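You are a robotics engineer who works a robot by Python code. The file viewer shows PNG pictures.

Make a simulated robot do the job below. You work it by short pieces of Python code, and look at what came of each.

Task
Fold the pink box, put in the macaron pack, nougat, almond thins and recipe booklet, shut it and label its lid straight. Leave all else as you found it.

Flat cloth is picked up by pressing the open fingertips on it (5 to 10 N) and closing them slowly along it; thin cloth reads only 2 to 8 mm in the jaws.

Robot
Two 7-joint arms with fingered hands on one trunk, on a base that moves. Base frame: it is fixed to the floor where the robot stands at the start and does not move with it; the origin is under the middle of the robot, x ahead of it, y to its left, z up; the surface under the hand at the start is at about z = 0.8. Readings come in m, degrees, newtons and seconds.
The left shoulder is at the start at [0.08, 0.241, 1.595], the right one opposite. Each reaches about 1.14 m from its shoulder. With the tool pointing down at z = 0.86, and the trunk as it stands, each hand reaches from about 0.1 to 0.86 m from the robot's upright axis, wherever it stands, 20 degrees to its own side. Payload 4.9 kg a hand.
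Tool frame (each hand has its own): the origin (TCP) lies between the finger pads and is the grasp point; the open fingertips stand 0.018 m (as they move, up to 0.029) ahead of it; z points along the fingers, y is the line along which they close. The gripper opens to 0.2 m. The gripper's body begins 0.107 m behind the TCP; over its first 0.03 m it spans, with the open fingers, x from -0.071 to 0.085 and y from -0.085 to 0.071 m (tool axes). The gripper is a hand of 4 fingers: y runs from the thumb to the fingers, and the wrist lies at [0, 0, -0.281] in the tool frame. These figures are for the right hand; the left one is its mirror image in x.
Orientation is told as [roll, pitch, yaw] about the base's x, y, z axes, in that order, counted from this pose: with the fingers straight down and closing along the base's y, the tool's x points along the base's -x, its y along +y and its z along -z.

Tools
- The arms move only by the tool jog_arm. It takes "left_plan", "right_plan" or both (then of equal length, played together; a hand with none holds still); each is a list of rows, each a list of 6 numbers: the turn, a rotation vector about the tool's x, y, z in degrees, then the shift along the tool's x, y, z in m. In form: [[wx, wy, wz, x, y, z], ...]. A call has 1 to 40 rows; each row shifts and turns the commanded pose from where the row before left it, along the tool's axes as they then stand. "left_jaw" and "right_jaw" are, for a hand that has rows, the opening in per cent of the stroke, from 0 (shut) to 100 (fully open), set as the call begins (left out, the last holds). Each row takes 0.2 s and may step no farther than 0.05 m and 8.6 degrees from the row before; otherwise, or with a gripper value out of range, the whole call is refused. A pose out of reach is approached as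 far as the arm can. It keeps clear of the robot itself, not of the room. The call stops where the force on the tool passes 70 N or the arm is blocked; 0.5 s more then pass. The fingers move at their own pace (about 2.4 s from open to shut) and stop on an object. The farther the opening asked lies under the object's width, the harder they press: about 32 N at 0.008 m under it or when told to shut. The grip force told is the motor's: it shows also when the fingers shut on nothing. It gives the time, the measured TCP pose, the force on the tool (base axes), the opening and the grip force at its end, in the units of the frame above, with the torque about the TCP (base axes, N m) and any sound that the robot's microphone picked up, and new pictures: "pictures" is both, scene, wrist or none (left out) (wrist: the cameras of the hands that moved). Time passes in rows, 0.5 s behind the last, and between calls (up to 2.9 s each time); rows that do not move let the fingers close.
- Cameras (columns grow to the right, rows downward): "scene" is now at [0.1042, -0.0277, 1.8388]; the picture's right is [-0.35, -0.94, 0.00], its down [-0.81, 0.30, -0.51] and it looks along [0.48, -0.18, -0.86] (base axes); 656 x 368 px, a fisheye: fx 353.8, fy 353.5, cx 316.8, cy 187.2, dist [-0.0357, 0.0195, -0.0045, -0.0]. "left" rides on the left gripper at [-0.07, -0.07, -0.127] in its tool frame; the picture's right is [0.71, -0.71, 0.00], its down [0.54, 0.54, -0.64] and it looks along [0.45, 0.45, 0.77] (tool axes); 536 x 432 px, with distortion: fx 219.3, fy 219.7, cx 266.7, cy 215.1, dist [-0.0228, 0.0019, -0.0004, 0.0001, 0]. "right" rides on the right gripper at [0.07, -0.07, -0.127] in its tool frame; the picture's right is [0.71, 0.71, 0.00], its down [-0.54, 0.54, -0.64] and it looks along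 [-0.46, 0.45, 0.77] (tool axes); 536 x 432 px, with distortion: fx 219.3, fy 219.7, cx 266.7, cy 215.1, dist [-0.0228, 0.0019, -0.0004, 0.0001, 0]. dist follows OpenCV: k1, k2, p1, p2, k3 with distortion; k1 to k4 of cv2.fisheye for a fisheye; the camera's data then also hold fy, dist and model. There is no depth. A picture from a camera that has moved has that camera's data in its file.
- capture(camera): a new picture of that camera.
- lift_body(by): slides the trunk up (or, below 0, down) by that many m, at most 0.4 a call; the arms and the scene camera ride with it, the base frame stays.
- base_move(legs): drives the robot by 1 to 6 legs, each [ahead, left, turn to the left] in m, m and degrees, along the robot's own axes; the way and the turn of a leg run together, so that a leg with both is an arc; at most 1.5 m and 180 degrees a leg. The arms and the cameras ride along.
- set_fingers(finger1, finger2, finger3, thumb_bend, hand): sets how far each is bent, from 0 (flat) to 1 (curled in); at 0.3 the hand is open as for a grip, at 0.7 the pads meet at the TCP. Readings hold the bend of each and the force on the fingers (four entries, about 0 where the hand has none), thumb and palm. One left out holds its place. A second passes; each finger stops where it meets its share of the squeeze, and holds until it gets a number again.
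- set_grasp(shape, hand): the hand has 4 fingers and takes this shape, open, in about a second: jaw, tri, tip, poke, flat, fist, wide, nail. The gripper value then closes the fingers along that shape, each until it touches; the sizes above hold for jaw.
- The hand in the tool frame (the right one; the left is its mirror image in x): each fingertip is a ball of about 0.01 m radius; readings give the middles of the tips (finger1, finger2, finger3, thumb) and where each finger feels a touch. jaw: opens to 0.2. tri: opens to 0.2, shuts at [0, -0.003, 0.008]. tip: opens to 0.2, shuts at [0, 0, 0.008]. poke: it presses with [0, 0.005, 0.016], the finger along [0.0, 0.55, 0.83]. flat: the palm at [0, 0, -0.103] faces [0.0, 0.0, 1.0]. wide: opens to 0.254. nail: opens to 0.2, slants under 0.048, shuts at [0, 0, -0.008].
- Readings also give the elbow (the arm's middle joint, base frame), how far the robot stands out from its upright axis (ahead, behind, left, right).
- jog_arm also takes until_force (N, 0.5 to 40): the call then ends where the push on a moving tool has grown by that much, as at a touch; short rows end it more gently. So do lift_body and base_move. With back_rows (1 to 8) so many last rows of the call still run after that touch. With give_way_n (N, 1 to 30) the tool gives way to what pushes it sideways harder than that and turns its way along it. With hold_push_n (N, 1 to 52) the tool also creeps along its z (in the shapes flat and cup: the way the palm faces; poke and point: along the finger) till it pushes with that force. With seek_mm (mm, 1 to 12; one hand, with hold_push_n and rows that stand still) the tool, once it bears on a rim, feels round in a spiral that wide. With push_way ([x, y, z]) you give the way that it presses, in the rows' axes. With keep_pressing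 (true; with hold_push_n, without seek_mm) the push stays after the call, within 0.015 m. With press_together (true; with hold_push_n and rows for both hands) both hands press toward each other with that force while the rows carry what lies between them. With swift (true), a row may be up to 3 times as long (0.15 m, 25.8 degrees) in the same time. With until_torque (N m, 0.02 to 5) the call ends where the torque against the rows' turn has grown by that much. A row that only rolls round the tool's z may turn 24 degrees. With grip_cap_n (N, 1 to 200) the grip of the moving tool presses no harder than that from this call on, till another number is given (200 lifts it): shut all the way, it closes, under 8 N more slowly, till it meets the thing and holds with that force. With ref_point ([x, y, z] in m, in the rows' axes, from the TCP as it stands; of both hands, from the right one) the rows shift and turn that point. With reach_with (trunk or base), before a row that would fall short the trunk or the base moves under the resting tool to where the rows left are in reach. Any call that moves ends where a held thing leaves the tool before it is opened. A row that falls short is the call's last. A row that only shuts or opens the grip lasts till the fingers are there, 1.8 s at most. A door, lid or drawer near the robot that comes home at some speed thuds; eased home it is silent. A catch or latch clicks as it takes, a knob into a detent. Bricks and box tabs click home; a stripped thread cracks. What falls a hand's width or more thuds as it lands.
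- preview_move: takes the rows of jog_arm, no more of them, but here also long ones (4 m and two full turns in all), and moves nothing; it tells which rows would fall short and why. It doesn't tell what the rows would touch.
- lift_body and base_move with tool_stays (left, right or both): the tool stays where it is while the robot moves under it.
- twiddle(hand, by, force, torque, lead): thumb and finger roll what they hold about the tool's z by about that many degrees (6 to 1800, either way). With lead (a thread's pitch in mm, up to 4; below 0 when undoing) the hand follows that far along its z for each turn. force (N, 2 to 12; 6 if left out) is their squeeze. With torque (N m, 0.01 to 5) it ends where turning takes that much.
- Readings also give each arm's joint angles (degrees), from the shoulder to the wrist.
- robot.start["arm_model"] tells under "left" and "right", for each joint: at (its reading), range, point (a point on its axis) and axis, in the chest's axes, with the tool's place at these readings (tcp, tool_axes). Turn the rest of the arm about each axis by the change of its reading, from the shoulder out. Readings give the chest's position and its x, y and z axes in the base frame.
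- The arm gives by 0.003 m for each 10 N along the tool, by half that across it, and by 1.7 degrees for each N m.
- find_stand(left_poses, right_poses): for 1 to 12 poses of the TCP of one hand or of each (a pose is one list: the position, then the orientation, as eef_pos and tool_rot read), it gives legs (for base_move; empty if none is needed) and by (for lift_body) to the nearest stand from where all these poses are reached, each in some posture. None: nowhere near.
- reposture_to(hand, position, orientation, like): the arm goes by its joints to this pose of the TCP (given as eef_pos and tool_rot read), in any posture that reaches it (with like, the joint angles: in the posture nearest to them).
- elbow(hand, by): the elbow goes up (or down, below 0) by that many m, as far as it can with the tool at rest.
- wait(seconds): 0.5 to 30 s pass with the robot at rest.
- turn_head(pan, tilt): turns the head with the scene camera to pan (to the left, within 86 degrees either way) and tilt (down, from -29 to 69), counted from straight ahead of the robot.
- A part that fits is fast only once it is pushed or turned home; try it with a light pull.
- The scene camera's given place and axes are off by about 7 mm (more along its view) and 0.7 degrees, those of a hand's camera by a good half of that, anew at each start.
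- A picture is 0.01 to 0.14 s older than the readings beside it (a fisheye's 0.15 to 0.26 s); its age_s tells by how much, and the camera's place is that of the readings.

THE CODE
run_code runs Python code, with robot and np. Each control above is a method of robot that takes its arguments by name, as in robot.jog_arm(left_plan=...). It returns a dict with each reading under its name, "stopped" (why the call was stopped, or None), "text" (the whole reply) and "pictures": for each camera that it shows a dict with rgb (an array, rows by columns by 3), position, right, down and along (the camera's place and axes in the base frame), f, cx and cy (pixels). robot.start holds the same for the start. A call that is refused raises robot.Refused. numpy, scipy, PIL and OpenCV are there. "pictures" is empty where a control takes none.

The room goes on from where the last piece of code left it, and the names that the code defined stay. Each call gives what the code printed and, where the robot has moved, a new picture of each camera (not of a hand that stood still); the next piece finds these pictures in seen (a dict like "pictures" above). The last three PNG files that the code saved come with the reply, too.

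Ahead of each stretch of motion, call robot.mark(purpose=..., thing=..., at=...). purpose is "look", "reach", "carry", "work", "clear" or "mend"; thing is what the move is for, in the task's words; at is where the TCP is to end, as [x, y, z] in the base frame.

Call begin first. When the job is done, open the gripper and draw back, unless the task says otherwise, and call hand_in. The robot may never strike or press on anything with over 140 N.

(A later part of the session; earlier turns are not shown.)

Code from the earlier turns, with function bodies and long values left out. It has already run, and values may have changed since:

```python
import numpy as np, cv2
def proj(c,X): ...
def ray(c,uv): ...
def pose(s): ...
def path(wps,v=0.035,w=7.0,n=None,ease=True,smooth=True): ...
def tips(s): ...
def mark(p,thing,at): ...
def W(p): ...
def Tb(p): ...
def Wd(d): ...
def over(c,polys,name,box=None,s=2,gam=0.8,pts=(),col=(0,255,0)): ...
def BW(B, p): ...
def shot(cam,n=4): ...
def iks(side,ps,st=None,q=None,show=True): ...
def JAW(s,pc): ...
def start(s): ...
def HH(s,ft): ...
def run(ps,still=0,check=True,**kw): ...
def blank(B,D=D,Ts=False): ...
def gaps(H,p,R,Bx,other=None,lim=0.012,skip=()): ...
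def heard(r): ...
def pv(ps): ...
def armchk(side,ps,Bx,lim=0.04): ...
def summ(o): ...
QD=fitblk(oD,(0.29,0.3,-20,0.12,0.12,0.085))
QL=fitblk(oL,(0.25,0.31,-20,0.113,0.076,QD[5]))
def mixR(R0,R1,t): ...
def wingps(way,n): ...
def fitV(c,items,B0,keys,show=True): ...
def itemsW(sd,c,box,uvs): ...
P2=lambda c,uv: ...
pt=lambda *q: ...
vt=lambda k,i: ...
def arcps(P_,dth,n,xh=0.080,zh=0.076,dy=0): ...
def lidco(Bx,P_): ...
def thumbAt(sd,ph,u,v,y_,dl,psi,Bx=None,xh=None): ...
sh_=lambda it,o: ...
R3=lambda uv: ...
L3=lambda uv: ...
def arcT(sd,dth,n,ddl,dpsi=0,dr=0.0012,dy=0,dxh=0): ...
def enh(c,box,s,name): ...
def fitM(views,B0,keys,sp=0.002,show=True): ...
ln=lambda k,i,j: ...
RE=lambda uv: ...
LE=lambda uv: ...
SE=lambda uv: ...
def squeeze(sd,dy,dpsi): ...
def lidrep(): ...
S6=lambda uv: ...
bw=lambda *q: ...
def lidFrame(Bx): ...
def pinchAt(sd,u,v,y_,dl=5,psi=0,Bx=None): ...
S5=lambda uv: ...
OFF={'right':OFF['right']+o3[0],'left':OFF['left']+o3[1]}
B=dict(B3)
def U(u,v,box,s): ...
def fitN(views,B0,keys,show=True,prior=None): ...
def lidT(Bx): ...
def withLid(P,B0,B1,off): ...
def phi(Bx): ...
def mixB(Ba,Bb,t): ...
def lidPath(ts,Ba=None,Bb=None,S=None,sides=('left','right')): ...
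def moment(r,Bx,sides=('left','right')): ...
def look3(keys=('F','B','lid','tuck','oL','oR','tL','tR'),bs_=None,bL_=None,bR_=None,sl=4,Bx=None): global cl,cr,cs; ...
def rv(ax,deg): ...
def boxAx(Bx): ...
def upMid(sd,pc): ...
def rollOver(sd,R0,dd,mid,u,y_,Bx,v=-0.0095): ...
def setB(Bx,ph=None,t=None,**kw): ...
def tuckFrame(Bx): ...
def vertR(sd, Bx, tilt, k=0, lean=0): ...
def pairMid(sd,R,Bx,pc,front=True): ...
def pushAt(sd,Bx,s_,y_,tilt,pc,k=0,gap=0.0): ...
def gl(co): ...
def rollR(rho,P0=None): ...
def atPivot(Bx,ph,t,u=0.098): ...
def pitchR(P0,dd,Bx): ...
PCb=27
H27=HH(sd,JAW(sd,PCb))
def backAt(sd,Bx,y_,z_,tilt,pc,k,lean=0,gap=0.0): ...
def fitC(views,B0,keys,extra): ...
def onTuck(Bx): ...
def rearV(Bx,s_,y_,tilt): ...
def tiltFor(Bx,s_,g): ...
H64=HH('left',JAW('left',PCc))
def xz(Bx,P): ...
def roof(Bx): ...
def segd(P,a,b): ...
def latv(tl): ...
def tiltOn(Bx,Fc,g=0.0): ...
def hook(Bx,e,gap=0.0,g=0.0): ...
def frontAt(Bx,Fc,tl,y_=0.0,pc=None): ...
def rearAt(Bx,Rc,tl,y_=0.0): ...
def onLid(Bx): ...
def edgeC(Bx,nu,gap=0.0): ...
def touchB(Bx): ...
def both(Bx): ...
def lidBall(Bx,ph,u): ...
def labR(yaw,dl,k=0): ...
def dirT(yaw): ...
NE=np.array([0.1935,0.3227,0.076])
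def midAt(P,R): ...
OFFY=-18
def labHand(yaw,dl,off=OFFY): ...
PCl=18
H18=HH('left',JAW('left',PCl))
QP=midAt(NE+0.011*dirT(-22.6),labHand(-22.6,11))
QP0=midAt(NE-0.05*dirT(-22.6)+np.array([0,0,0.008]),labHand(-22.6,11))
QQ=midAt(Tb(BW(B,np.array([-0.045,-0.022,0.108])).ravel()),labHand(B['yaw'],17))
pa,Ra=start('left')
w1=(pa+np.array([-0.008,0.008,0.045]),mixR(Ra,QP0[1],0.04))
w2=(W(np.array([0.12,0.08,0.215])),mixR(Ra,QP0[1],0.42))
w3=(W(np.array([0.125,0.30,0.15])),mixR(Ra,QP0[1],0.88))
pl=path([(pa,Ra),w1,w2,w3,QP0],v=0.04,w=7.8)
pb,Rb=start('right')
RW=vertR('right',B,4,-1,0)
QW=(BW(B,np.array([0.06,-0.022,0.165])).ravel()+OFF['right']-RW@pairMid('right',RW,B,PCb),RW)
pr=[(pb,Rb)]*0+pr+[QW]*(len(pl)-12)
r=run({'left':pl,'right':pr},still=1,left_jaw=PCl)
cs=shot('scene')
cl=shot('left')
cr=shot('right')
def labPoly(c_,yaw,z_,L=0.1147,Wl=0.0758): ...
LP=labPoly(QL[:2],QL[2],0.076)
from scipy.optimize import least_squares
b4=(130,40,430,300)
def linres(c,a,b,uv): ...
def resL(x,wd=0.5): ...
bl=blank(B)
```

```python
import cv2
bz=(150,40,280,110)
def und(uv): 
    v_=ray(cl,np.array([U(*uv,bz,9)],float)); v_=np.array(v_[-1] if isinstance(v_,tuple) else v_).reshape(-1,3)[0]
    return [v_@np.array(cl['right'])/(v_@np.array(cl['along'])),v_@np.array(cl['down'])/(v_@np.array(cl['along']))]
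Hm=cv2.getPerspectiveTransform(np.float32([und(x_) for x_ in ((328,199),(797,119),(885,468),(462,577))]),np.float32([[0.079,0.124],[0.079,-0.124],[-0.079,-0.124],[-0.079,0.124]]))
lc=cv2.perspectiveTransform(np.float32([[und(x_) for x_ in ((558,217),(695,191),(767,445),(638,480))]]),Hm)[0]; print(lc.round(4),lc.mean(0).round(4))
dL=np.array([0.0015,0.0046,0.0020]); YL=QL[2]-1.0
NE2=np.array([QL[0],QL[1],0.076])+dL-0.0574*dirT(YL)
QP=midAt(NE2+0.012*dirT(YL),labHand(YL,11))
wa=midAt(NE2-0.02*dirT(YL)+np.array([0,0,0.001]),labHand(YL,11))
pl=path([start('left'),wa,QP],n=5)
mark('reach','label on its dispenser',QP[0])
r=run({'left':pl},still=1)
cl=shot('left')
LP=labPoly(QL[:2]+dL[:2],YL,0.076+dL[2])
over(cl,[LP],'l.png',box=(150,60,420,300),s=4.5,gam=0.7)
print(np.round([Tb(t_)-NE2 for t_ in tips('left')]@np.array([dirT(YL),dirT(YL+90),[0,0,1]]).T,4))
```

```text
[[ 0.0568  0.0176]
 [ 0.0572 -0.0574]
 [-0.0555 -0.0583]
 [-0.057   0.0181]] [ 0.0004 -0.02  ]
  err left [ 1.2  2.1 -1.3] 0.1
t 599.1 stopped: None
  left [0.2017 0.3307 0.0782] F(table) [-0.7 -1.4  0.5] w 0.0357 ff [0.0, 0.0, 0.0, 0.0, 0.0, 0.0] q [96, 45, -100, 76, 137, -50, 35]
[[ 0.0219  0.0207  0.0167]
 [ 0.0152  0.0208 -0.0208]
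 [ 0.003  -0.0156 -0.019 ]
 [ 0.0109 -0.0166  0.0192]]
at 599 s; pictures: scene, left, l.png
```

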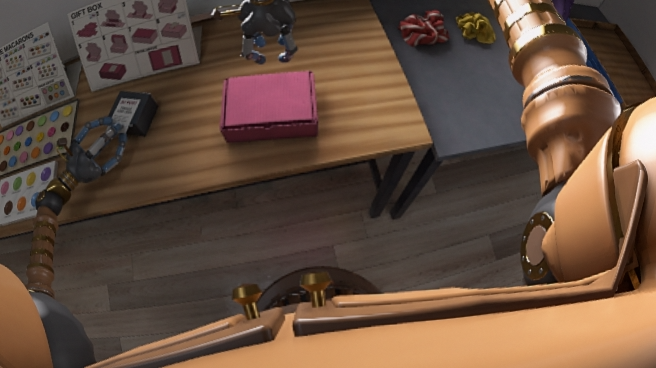

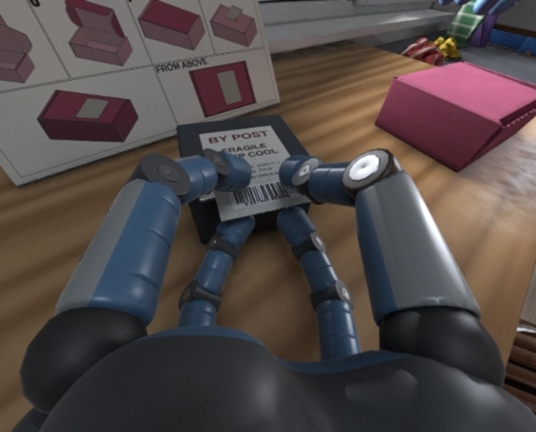

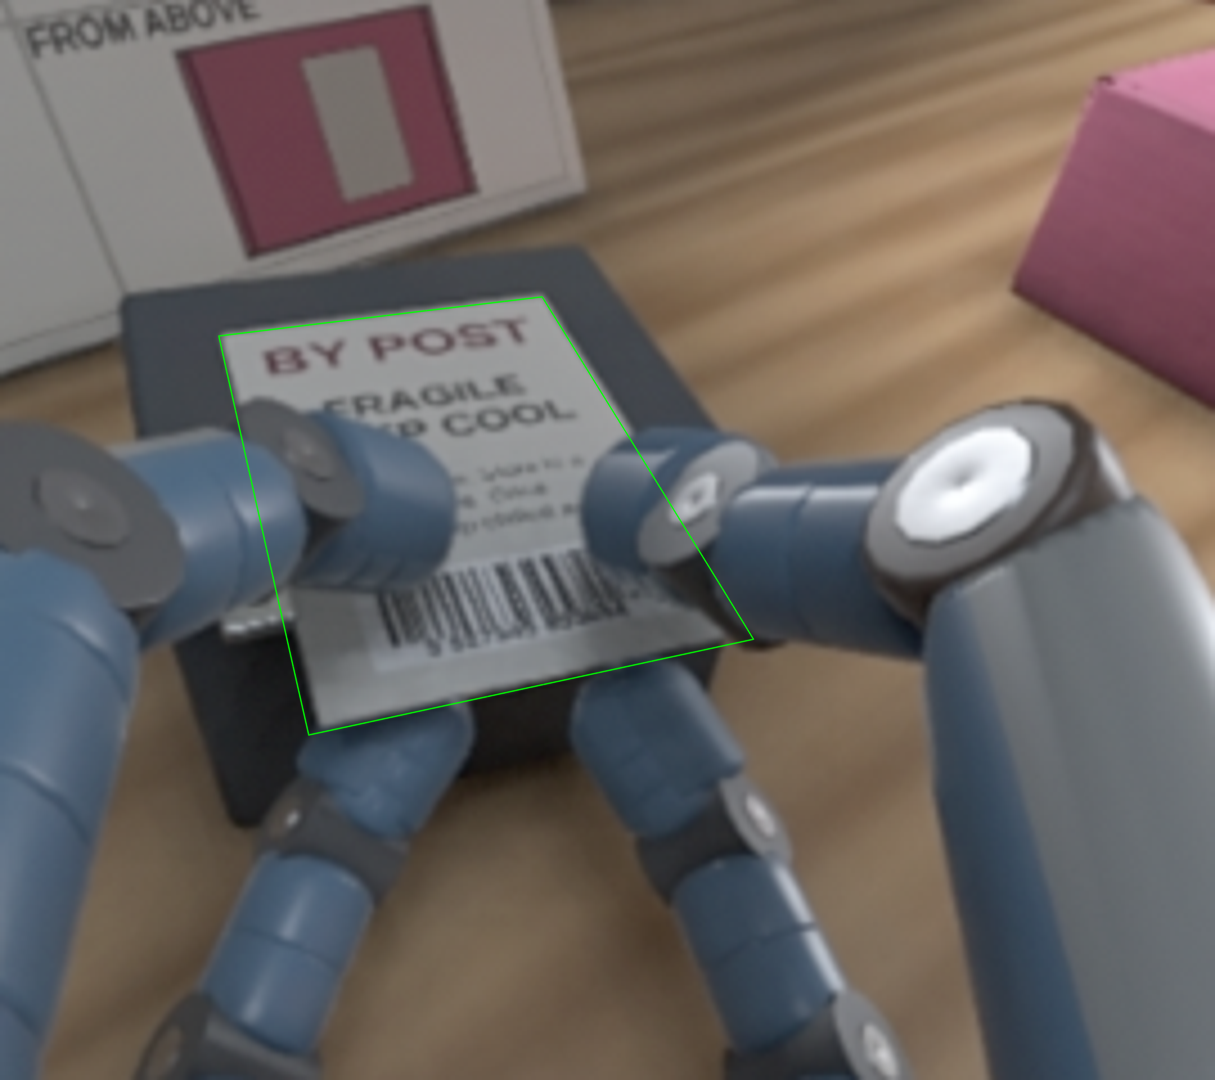

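```python
p_,R_=start('left'); q=(p_+Wd(0.001*dirT(YL)+np.array([0,-0.001,-0.0005])),R_)
mark('work','label: pinch its free end',q[0])
r=run({'left':[q]},still=5,left_jaw=0,grip_cap_n=9)
print(r['left_fingertips'], r['left_finger_force'], r.get('left_mean force'), r['left_torque'])
cl=shot('left')
over(cl,[LP],'l.png',box=(150,60,420,300),s=4.5,gam=0.7)
print(np.round([Tb(t_)-NE2 for t_ in tips('left')]@np.array([dirT(YL),dirT(YL+90),[0,0,1]]).T,4))
```

```text
err left [-2.5 -0.7  0.6] 0.0
t 600.8 stopped: None
  left [0.2001 0.3287 0.0783] F(table) [-0.2  0.7  0.3] w 0.0027 ff [6.8, 7.2, 6.4, 0.1, 6.4, 0.1] q [96, 45, -100, 76, 137, -50, 35]
    left_touch : [[-0.0068, 0.0022, 0.0097], [-0.0008, 0.0037, 0.0086], [0.007, -0.001, 0.0084], [0.0024, -0.0055, 0.0088]]
[[-0.012, -0.0018, 0.0089], [0.0, 0.011, 0.0086], [0.0122, -0.0009, 0.0083], [0.0006, -0.0123, 0.0081]] 6.3 [-0.11, 0.69, 0.28] [-0.01, -0.01, 0.01]
[[ 0.0165  0.0064  0.0078]
 [ 0.013   0.007  -0.0094]
 [ 0.0075 -0.0091 -0.0085]
 [ 0.0105 -0.0088  0.0075]]
at 601 s; pictures: scene, left, l.png
```

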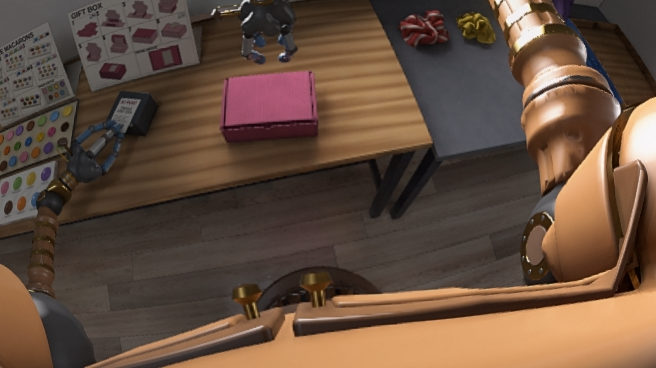

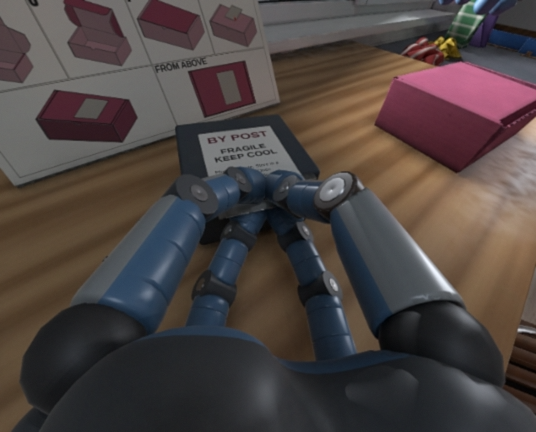

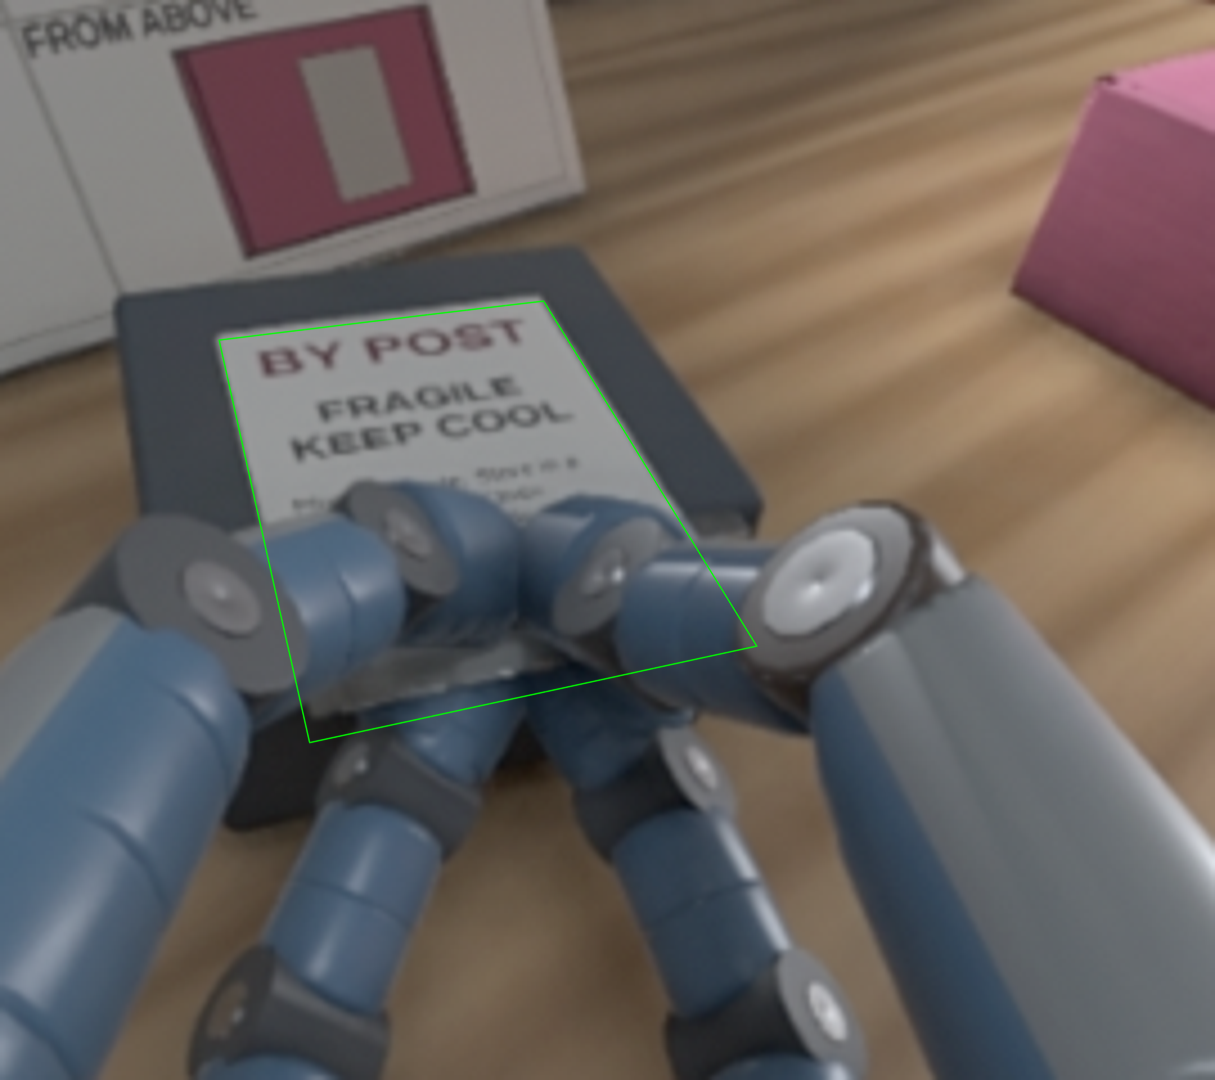

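```python
p_,R_=start('left'); dv=Wd(-0.8*dirT(YL)+np.array([0,0,0.6]))
pl=[(p_+dv*s_,R_) for s_ in (0.004,0.009,0.014,0.019,0.024,0.029)]
mark('carry','label to the lid of the pink box',QQ[0])
r=run({'left':pl},still=0,until_force=5)
print(r['left_fingertips'], r['left_finger_force'], r['left_torque'], heard(r))
cl=shot('left'); cs=shot('scene')
Dt=labPoly(QD[:2]+dL[:2],YL,0.0025+QD[5]+dL[2]-0.0015,QD[3],QD[4])
over(cl,[LP,Dt],'l.png',box=(150,60,420,300),s=4.5,gam=0.7)
over(cs,[labPoly(QD[:2],QD[2],0.0025+QD[5]-0.0015,QD[3],QD[4])],'s.png',box=(60,70,180,190),s=8,gam=0.6)
```

```text
t 601.7 stopped: stopped in row 2 (left hand): the force on the tool changed by as much as was asked; the commanded pose now lies on the row's line, as far along as the tool got
  left [0.2004 0.3273 0.0794] F(table) [2.1 0.5 1.8] w 0.0035 ff [8.7, 8.1, 7.9, 0.0, 7.5, 0.0] q [96, 45, -100, 76, 137, -50, 36]
    left_touch : [[-0.0058, 0.0015, 0.0085], [-0.0005, 0.0045, 0.0076], [0.0061, -0.0011, 0.0084], [0.0011, -0.0059, 0.0078]]
[[-0.012, 0.0, 0.0081], [0.0, 0.011, 0.0086], [0.0115, 0.0, 0.0076], [-0.0002, -0.0116, 0.0087]] 7.7 [-0.04, -0.03, 0.04] []
at 602 s; pictures: scene, l.png, s.png
```

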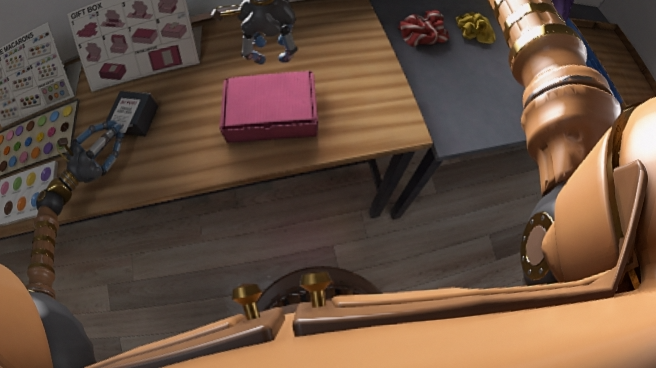

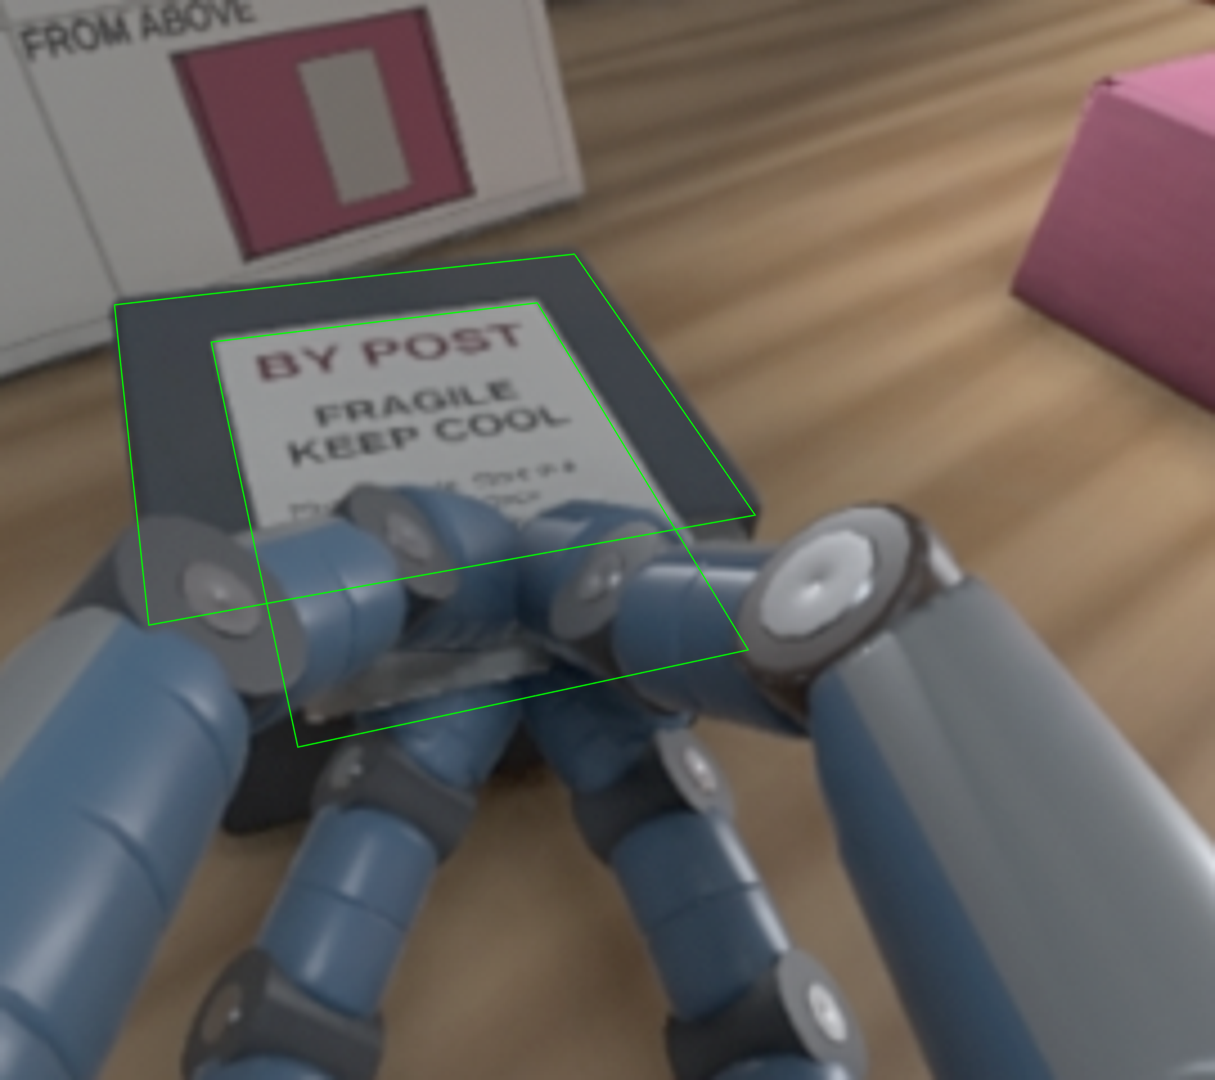

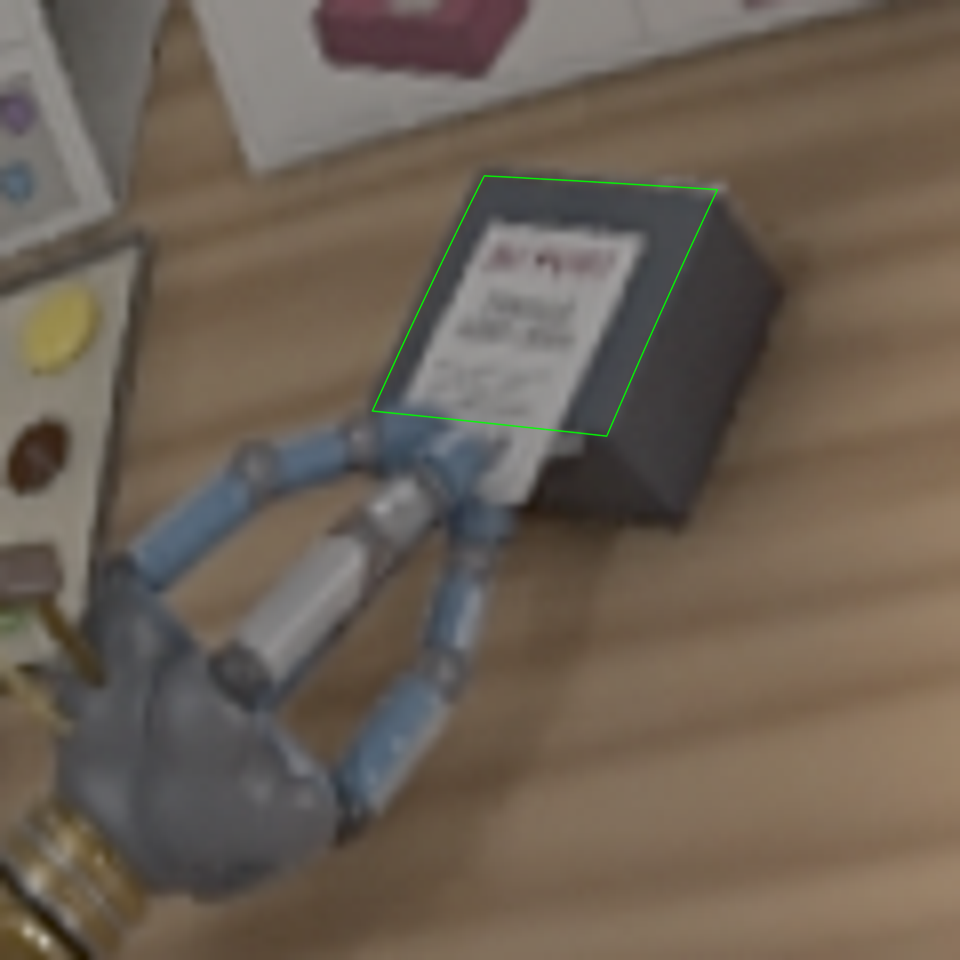

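```python
p_,R_=pose('left'); M0=Tb(p_+R_@np.array([0,0,0.008])); print(np.round((M0-NE2)@np.array([dirT(YL),dirT(YL+90),[0,0,1]]).T,4))
def peel(fw,up,dl): return midAt(M0+fw*dirT(YL)+np.array([0,0,up]),labHand(YL,dl))
pl=[peel(*x_) for x_ in ((0.001,0.003,13),(0.0015,0.007,17),(0.0025,0.011,21),(0.004,0.016,25),(0.0055,0.021,28),(0.007,0.026,30))]
mark('work','label: peel it off the dispenser',peel(0.024,0.07,30)[0])
r=run({'left':pl},still=0,until_force=6)
print(r['left_fingertips'], r['left_finger_force'], r['left_torque'], heard(r))
cl=shot('left'); cs=shot('scene')
over(cl,[LP,Dt],'l.png',box=(120,0,420,300),s=4,gam=0.7)
over(cs,[labPoly(QD[:2],QD[2],0.0025+QD[5]-0.0015,QD[3],QD[4])],'s.png',box=(60,70,180,190),s=8,gam=0.6)
```

```text
[ 0.0124 -0.0013 -0.    ]
  err left [-1.   2.6 -2.3] 0.3
t 603.5 stopped: None
  left [0.2066 0.3268 0.1055] F(table) [ 0.  -0.1  0.3] w 0.0039 ff [7.7, 9.5, 8.1, 0.0, 7.2, 0.0] q [91, 64, -109, 89, 129, -36, 64]
    left_touch : [[-0.0058, 0.0007, 0.0075], [-0.0007, 0.0055, 0.0084], [0.0058, -0.0013, 0.0081], [0.0015, -0.0066, 0.0084]]
[[-0.0107, -0.0006, 0.0077], [0.0002, 0.0108, 0.0075], [0.0115, 0.0, 0.0076], [-0.0002, -0.0116, 0.0087]] 6.7 [0.0, 0.02, 0.02] []
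at 603 s; pictures: scene, left, l.png, s.png
```

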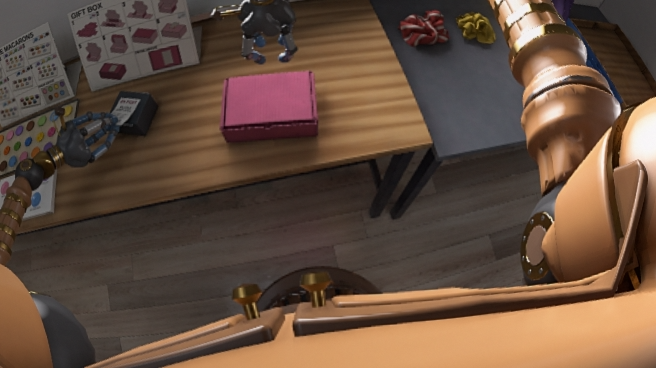

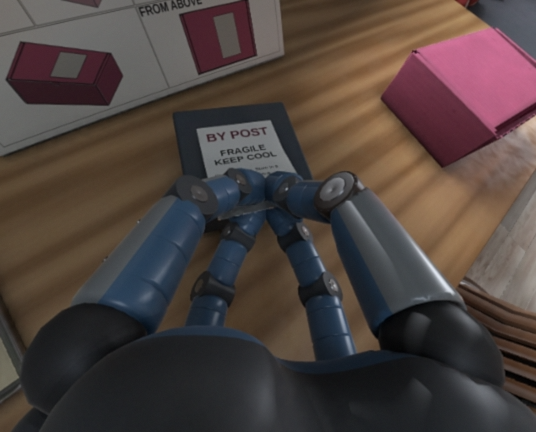

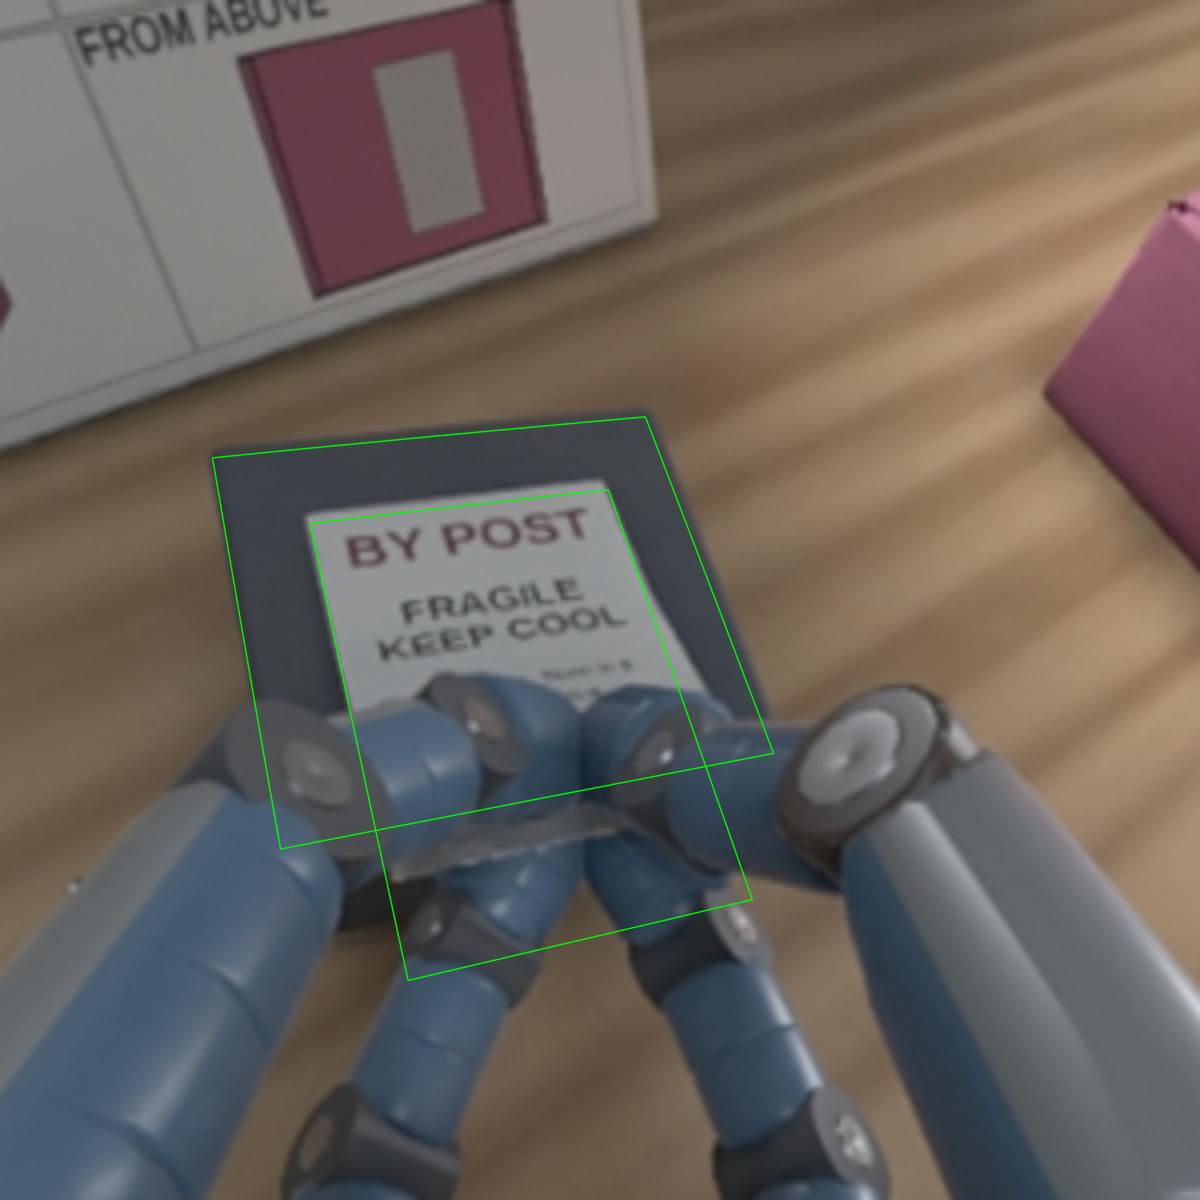

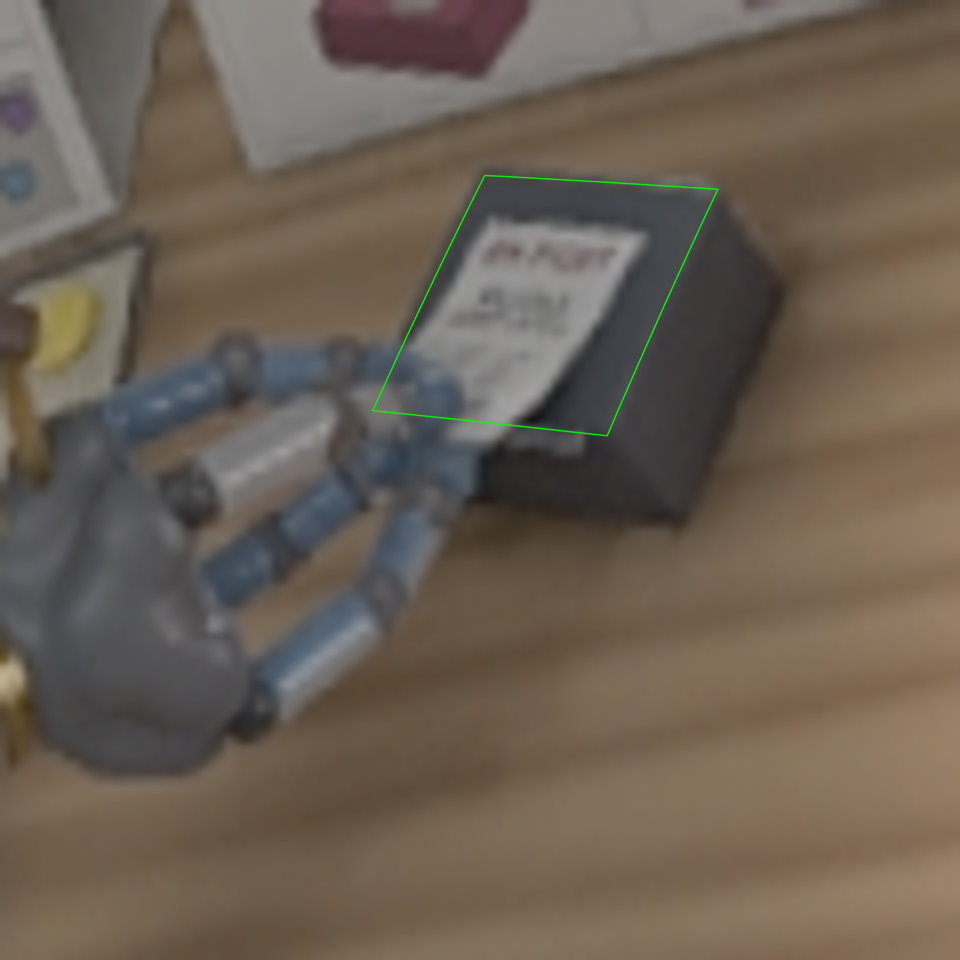

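```python
pl=[peel(*x_) for x_ in ((0.009,0.035,30),(0.012,0.046,30),(0.015,0.058,29),(0.018,0.07,27),(0.02,0.082,24),(0.02,0.094,21))]
mark('carry','label: off the dispenser',pl[-1][0])
r=run({'left':pl},still=0,until_force=4)
print(r['left_fingertips'], r['left_finger_force'], r['left_torque'], heard(r))
cl=shot('left'); cs=shot('scene')
over(cl,[Dt],'l.png',box=(120,0,420,300),s=4,gam=0.7)
over(cs,[labPoly(QD[:2],QD[2],0.0025+QD[5]-0.0015,QD[3],QD[4])],'s.png',box=(50,50,180,180),s=8,gam=0.6)
```

```text
err left [ 1.2 -2.5  1.7] 0.4
t 606.7 stopped: None
  left [0.2203 0.3166 0.1764] F(table) [0.1 0.1 0.4] w 0.0038 ff [7.4, 9.2, 7.9, 0.0, 6.9, 0.0] q [94, 62, -104, 92, 133, -37, 59]
    left_touch : [[-0.0064, 0.0024, 0.0078], [0.0002, 0.0051, 0.0076], [0.006, 0.0001, 0.0083], [0.0014, -0.0062, 0.008]]
[[-0.0107, -0.0006, 0.0077], [-0.0002, 0.0113, 0.0094], [0.0115, 0.0, 0.0076], [-0.0002, -0.0116, 0.0087]] 6.7 [-0.04, 0.0, 0.03] []
at 607 s; pictures: scene, left, l.png, s.png
```

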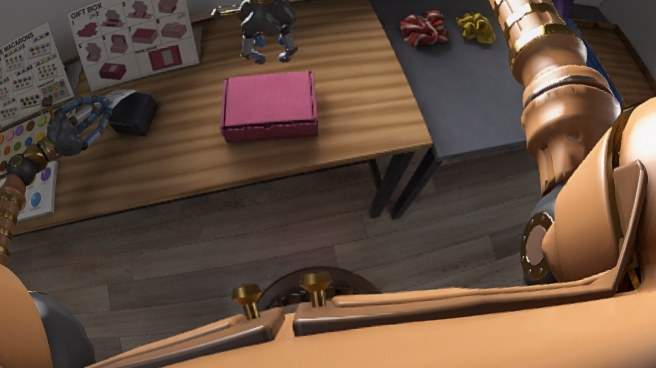

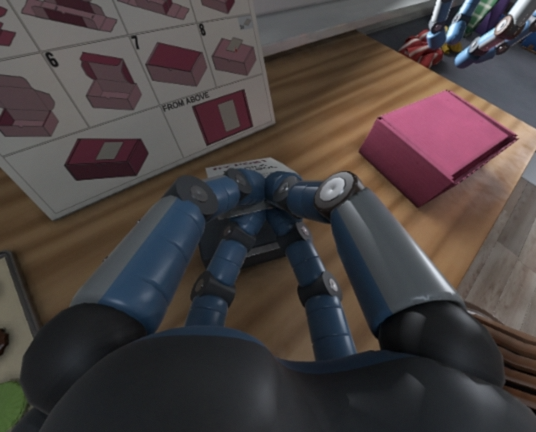

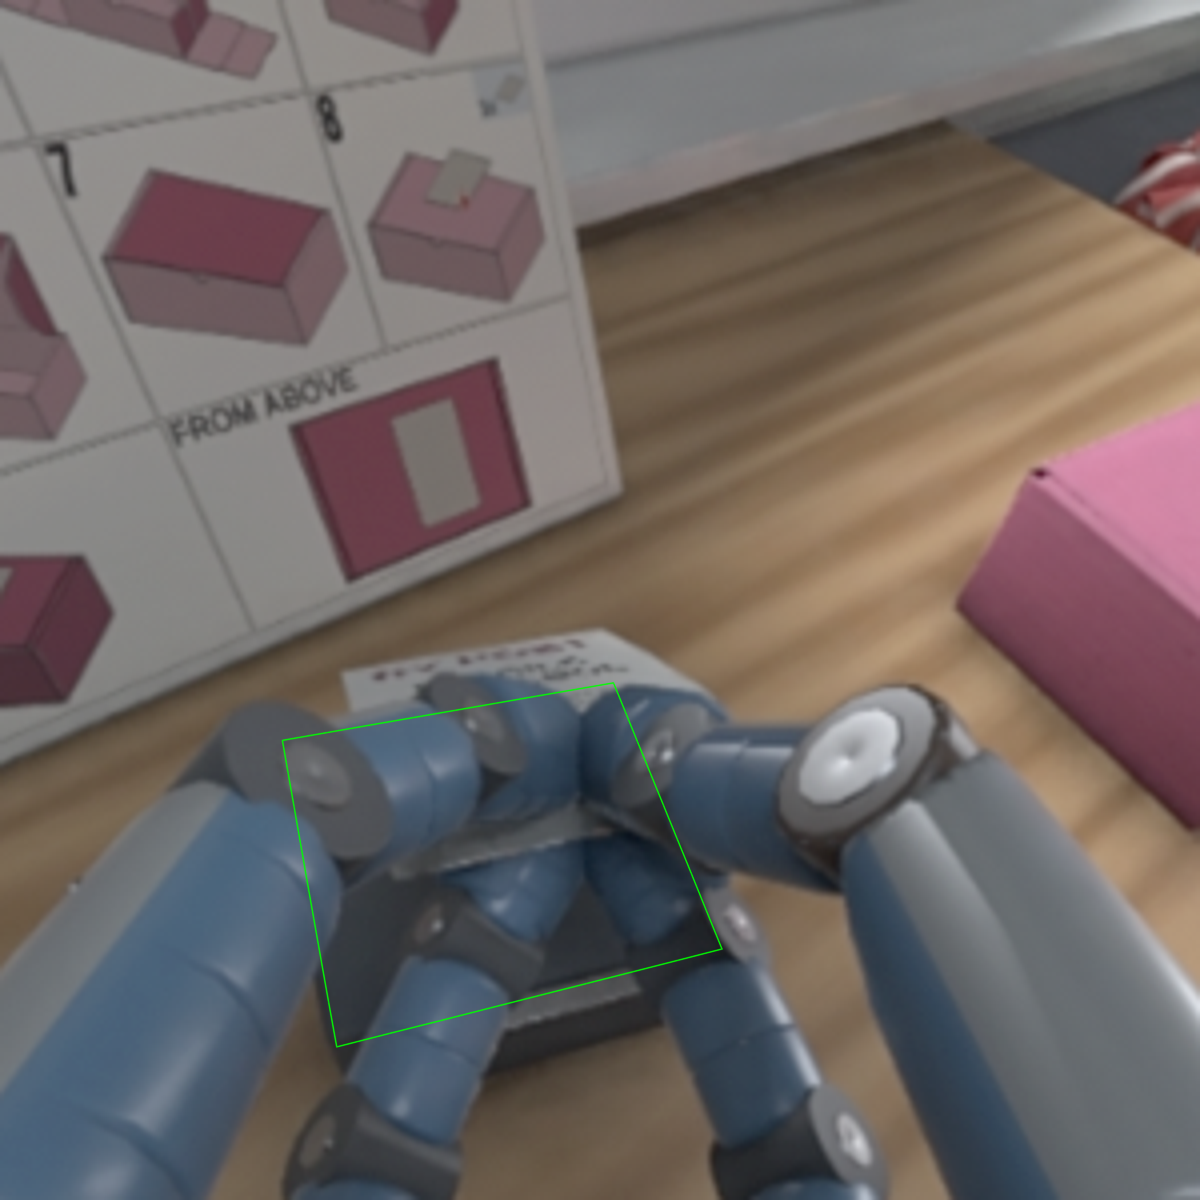

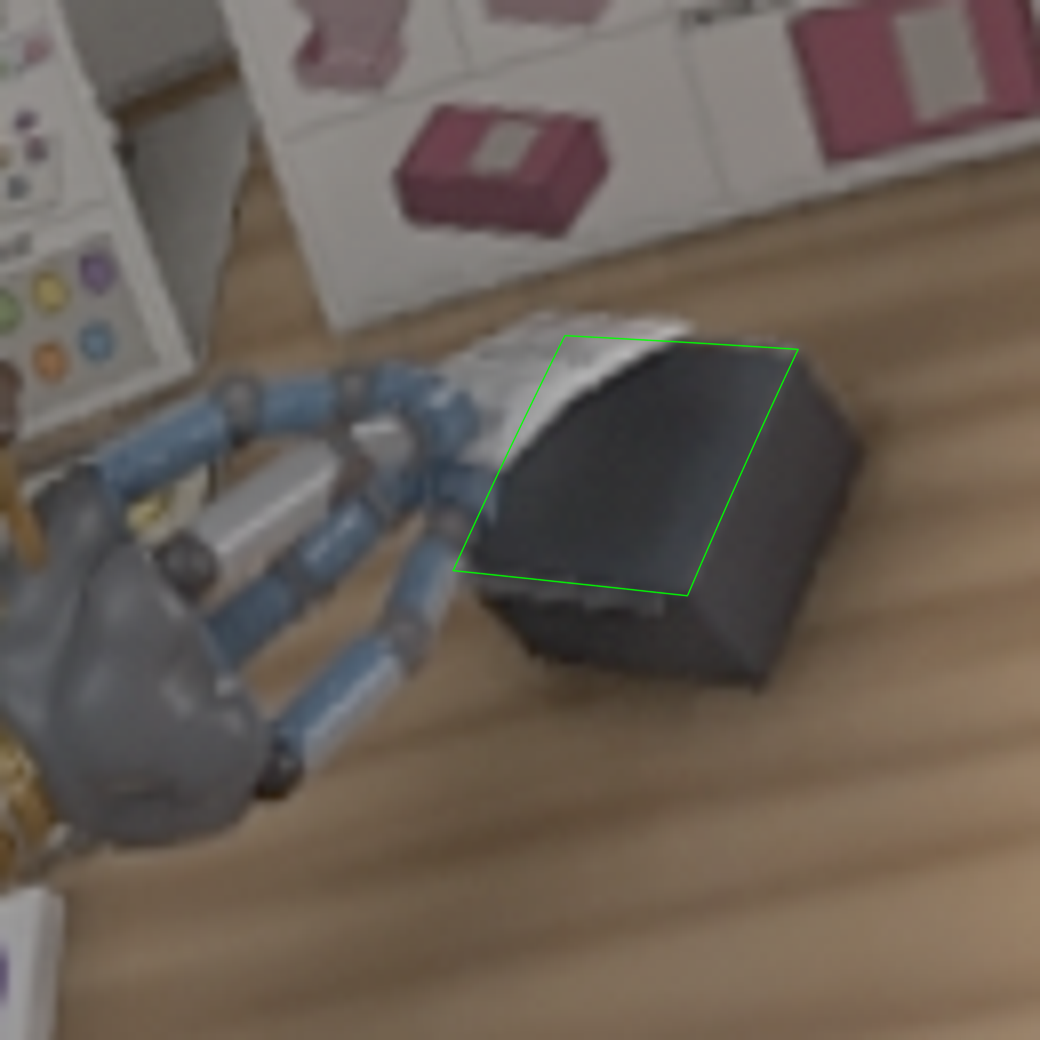

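```python
bq=(120,0,420,300); bz=(50,50,180,180)
p_,R_=pose('left'); M1=Tb(p_+R_@np.array([0,0,0.008]))
def resC(x):
    A_,B_=x[:3],x[3:]; out=[]
    for P,ul,us in ((A_,(343,671),(537,314)),(B_,(604,629),(692,326))):
        out+=list(proj(cl,W(P+dL)[None])[0]-U(*ul,bq,4))+list(proj(cs,W(P)[None])[0]-U(*us,bz,8))
    out.append(500*(np.linalg.norm(A_-B_)-0.0758)); return np.array(out)
s_=least_squares(resC,np.r_[M1+[0.09,0.0,-0.05],M1+[0.06,-0.07,-0.05]]); print(s_.fun.round(1))
Ax=np.array([dirT(YL),dirT(YL+90),[0,0,1]])
for P in (s_.x[:3],s_.x[3:]): print(np.round(P,4),np.round(Ax@(P+dL-M1),4),round(np.linalg.norm(P+dL-M1),4))
print(np.round(Ax@((s_.x[:3]+s_.x[3:])/2+dL-M1),4))
enh(cl,(190,140,330,240),9,'l.png')
over(cl,[],'r.png',box=(190,140,330,240),s=9,gam=0.55)
over(cl,[],'s.png',box=(195,10,275,85),s=13,gam=0.7)
```

```text
[ 0.1  0.4 -0.2 -1.1  0.2  0.5 -0.1 -1.3 -0. ]
[0.3187 0.3066 0.1217] [ 0.0866  0.0376 -0.05  ] 0.1068
[0.2882 0.2373 0.1219] [ 0.0865 -0.0382 -0.0498] 0.1068
[ 0.0865 -0.0003 -0.0499]
at 607 s; pictures: l.png, r.png, s.png
```

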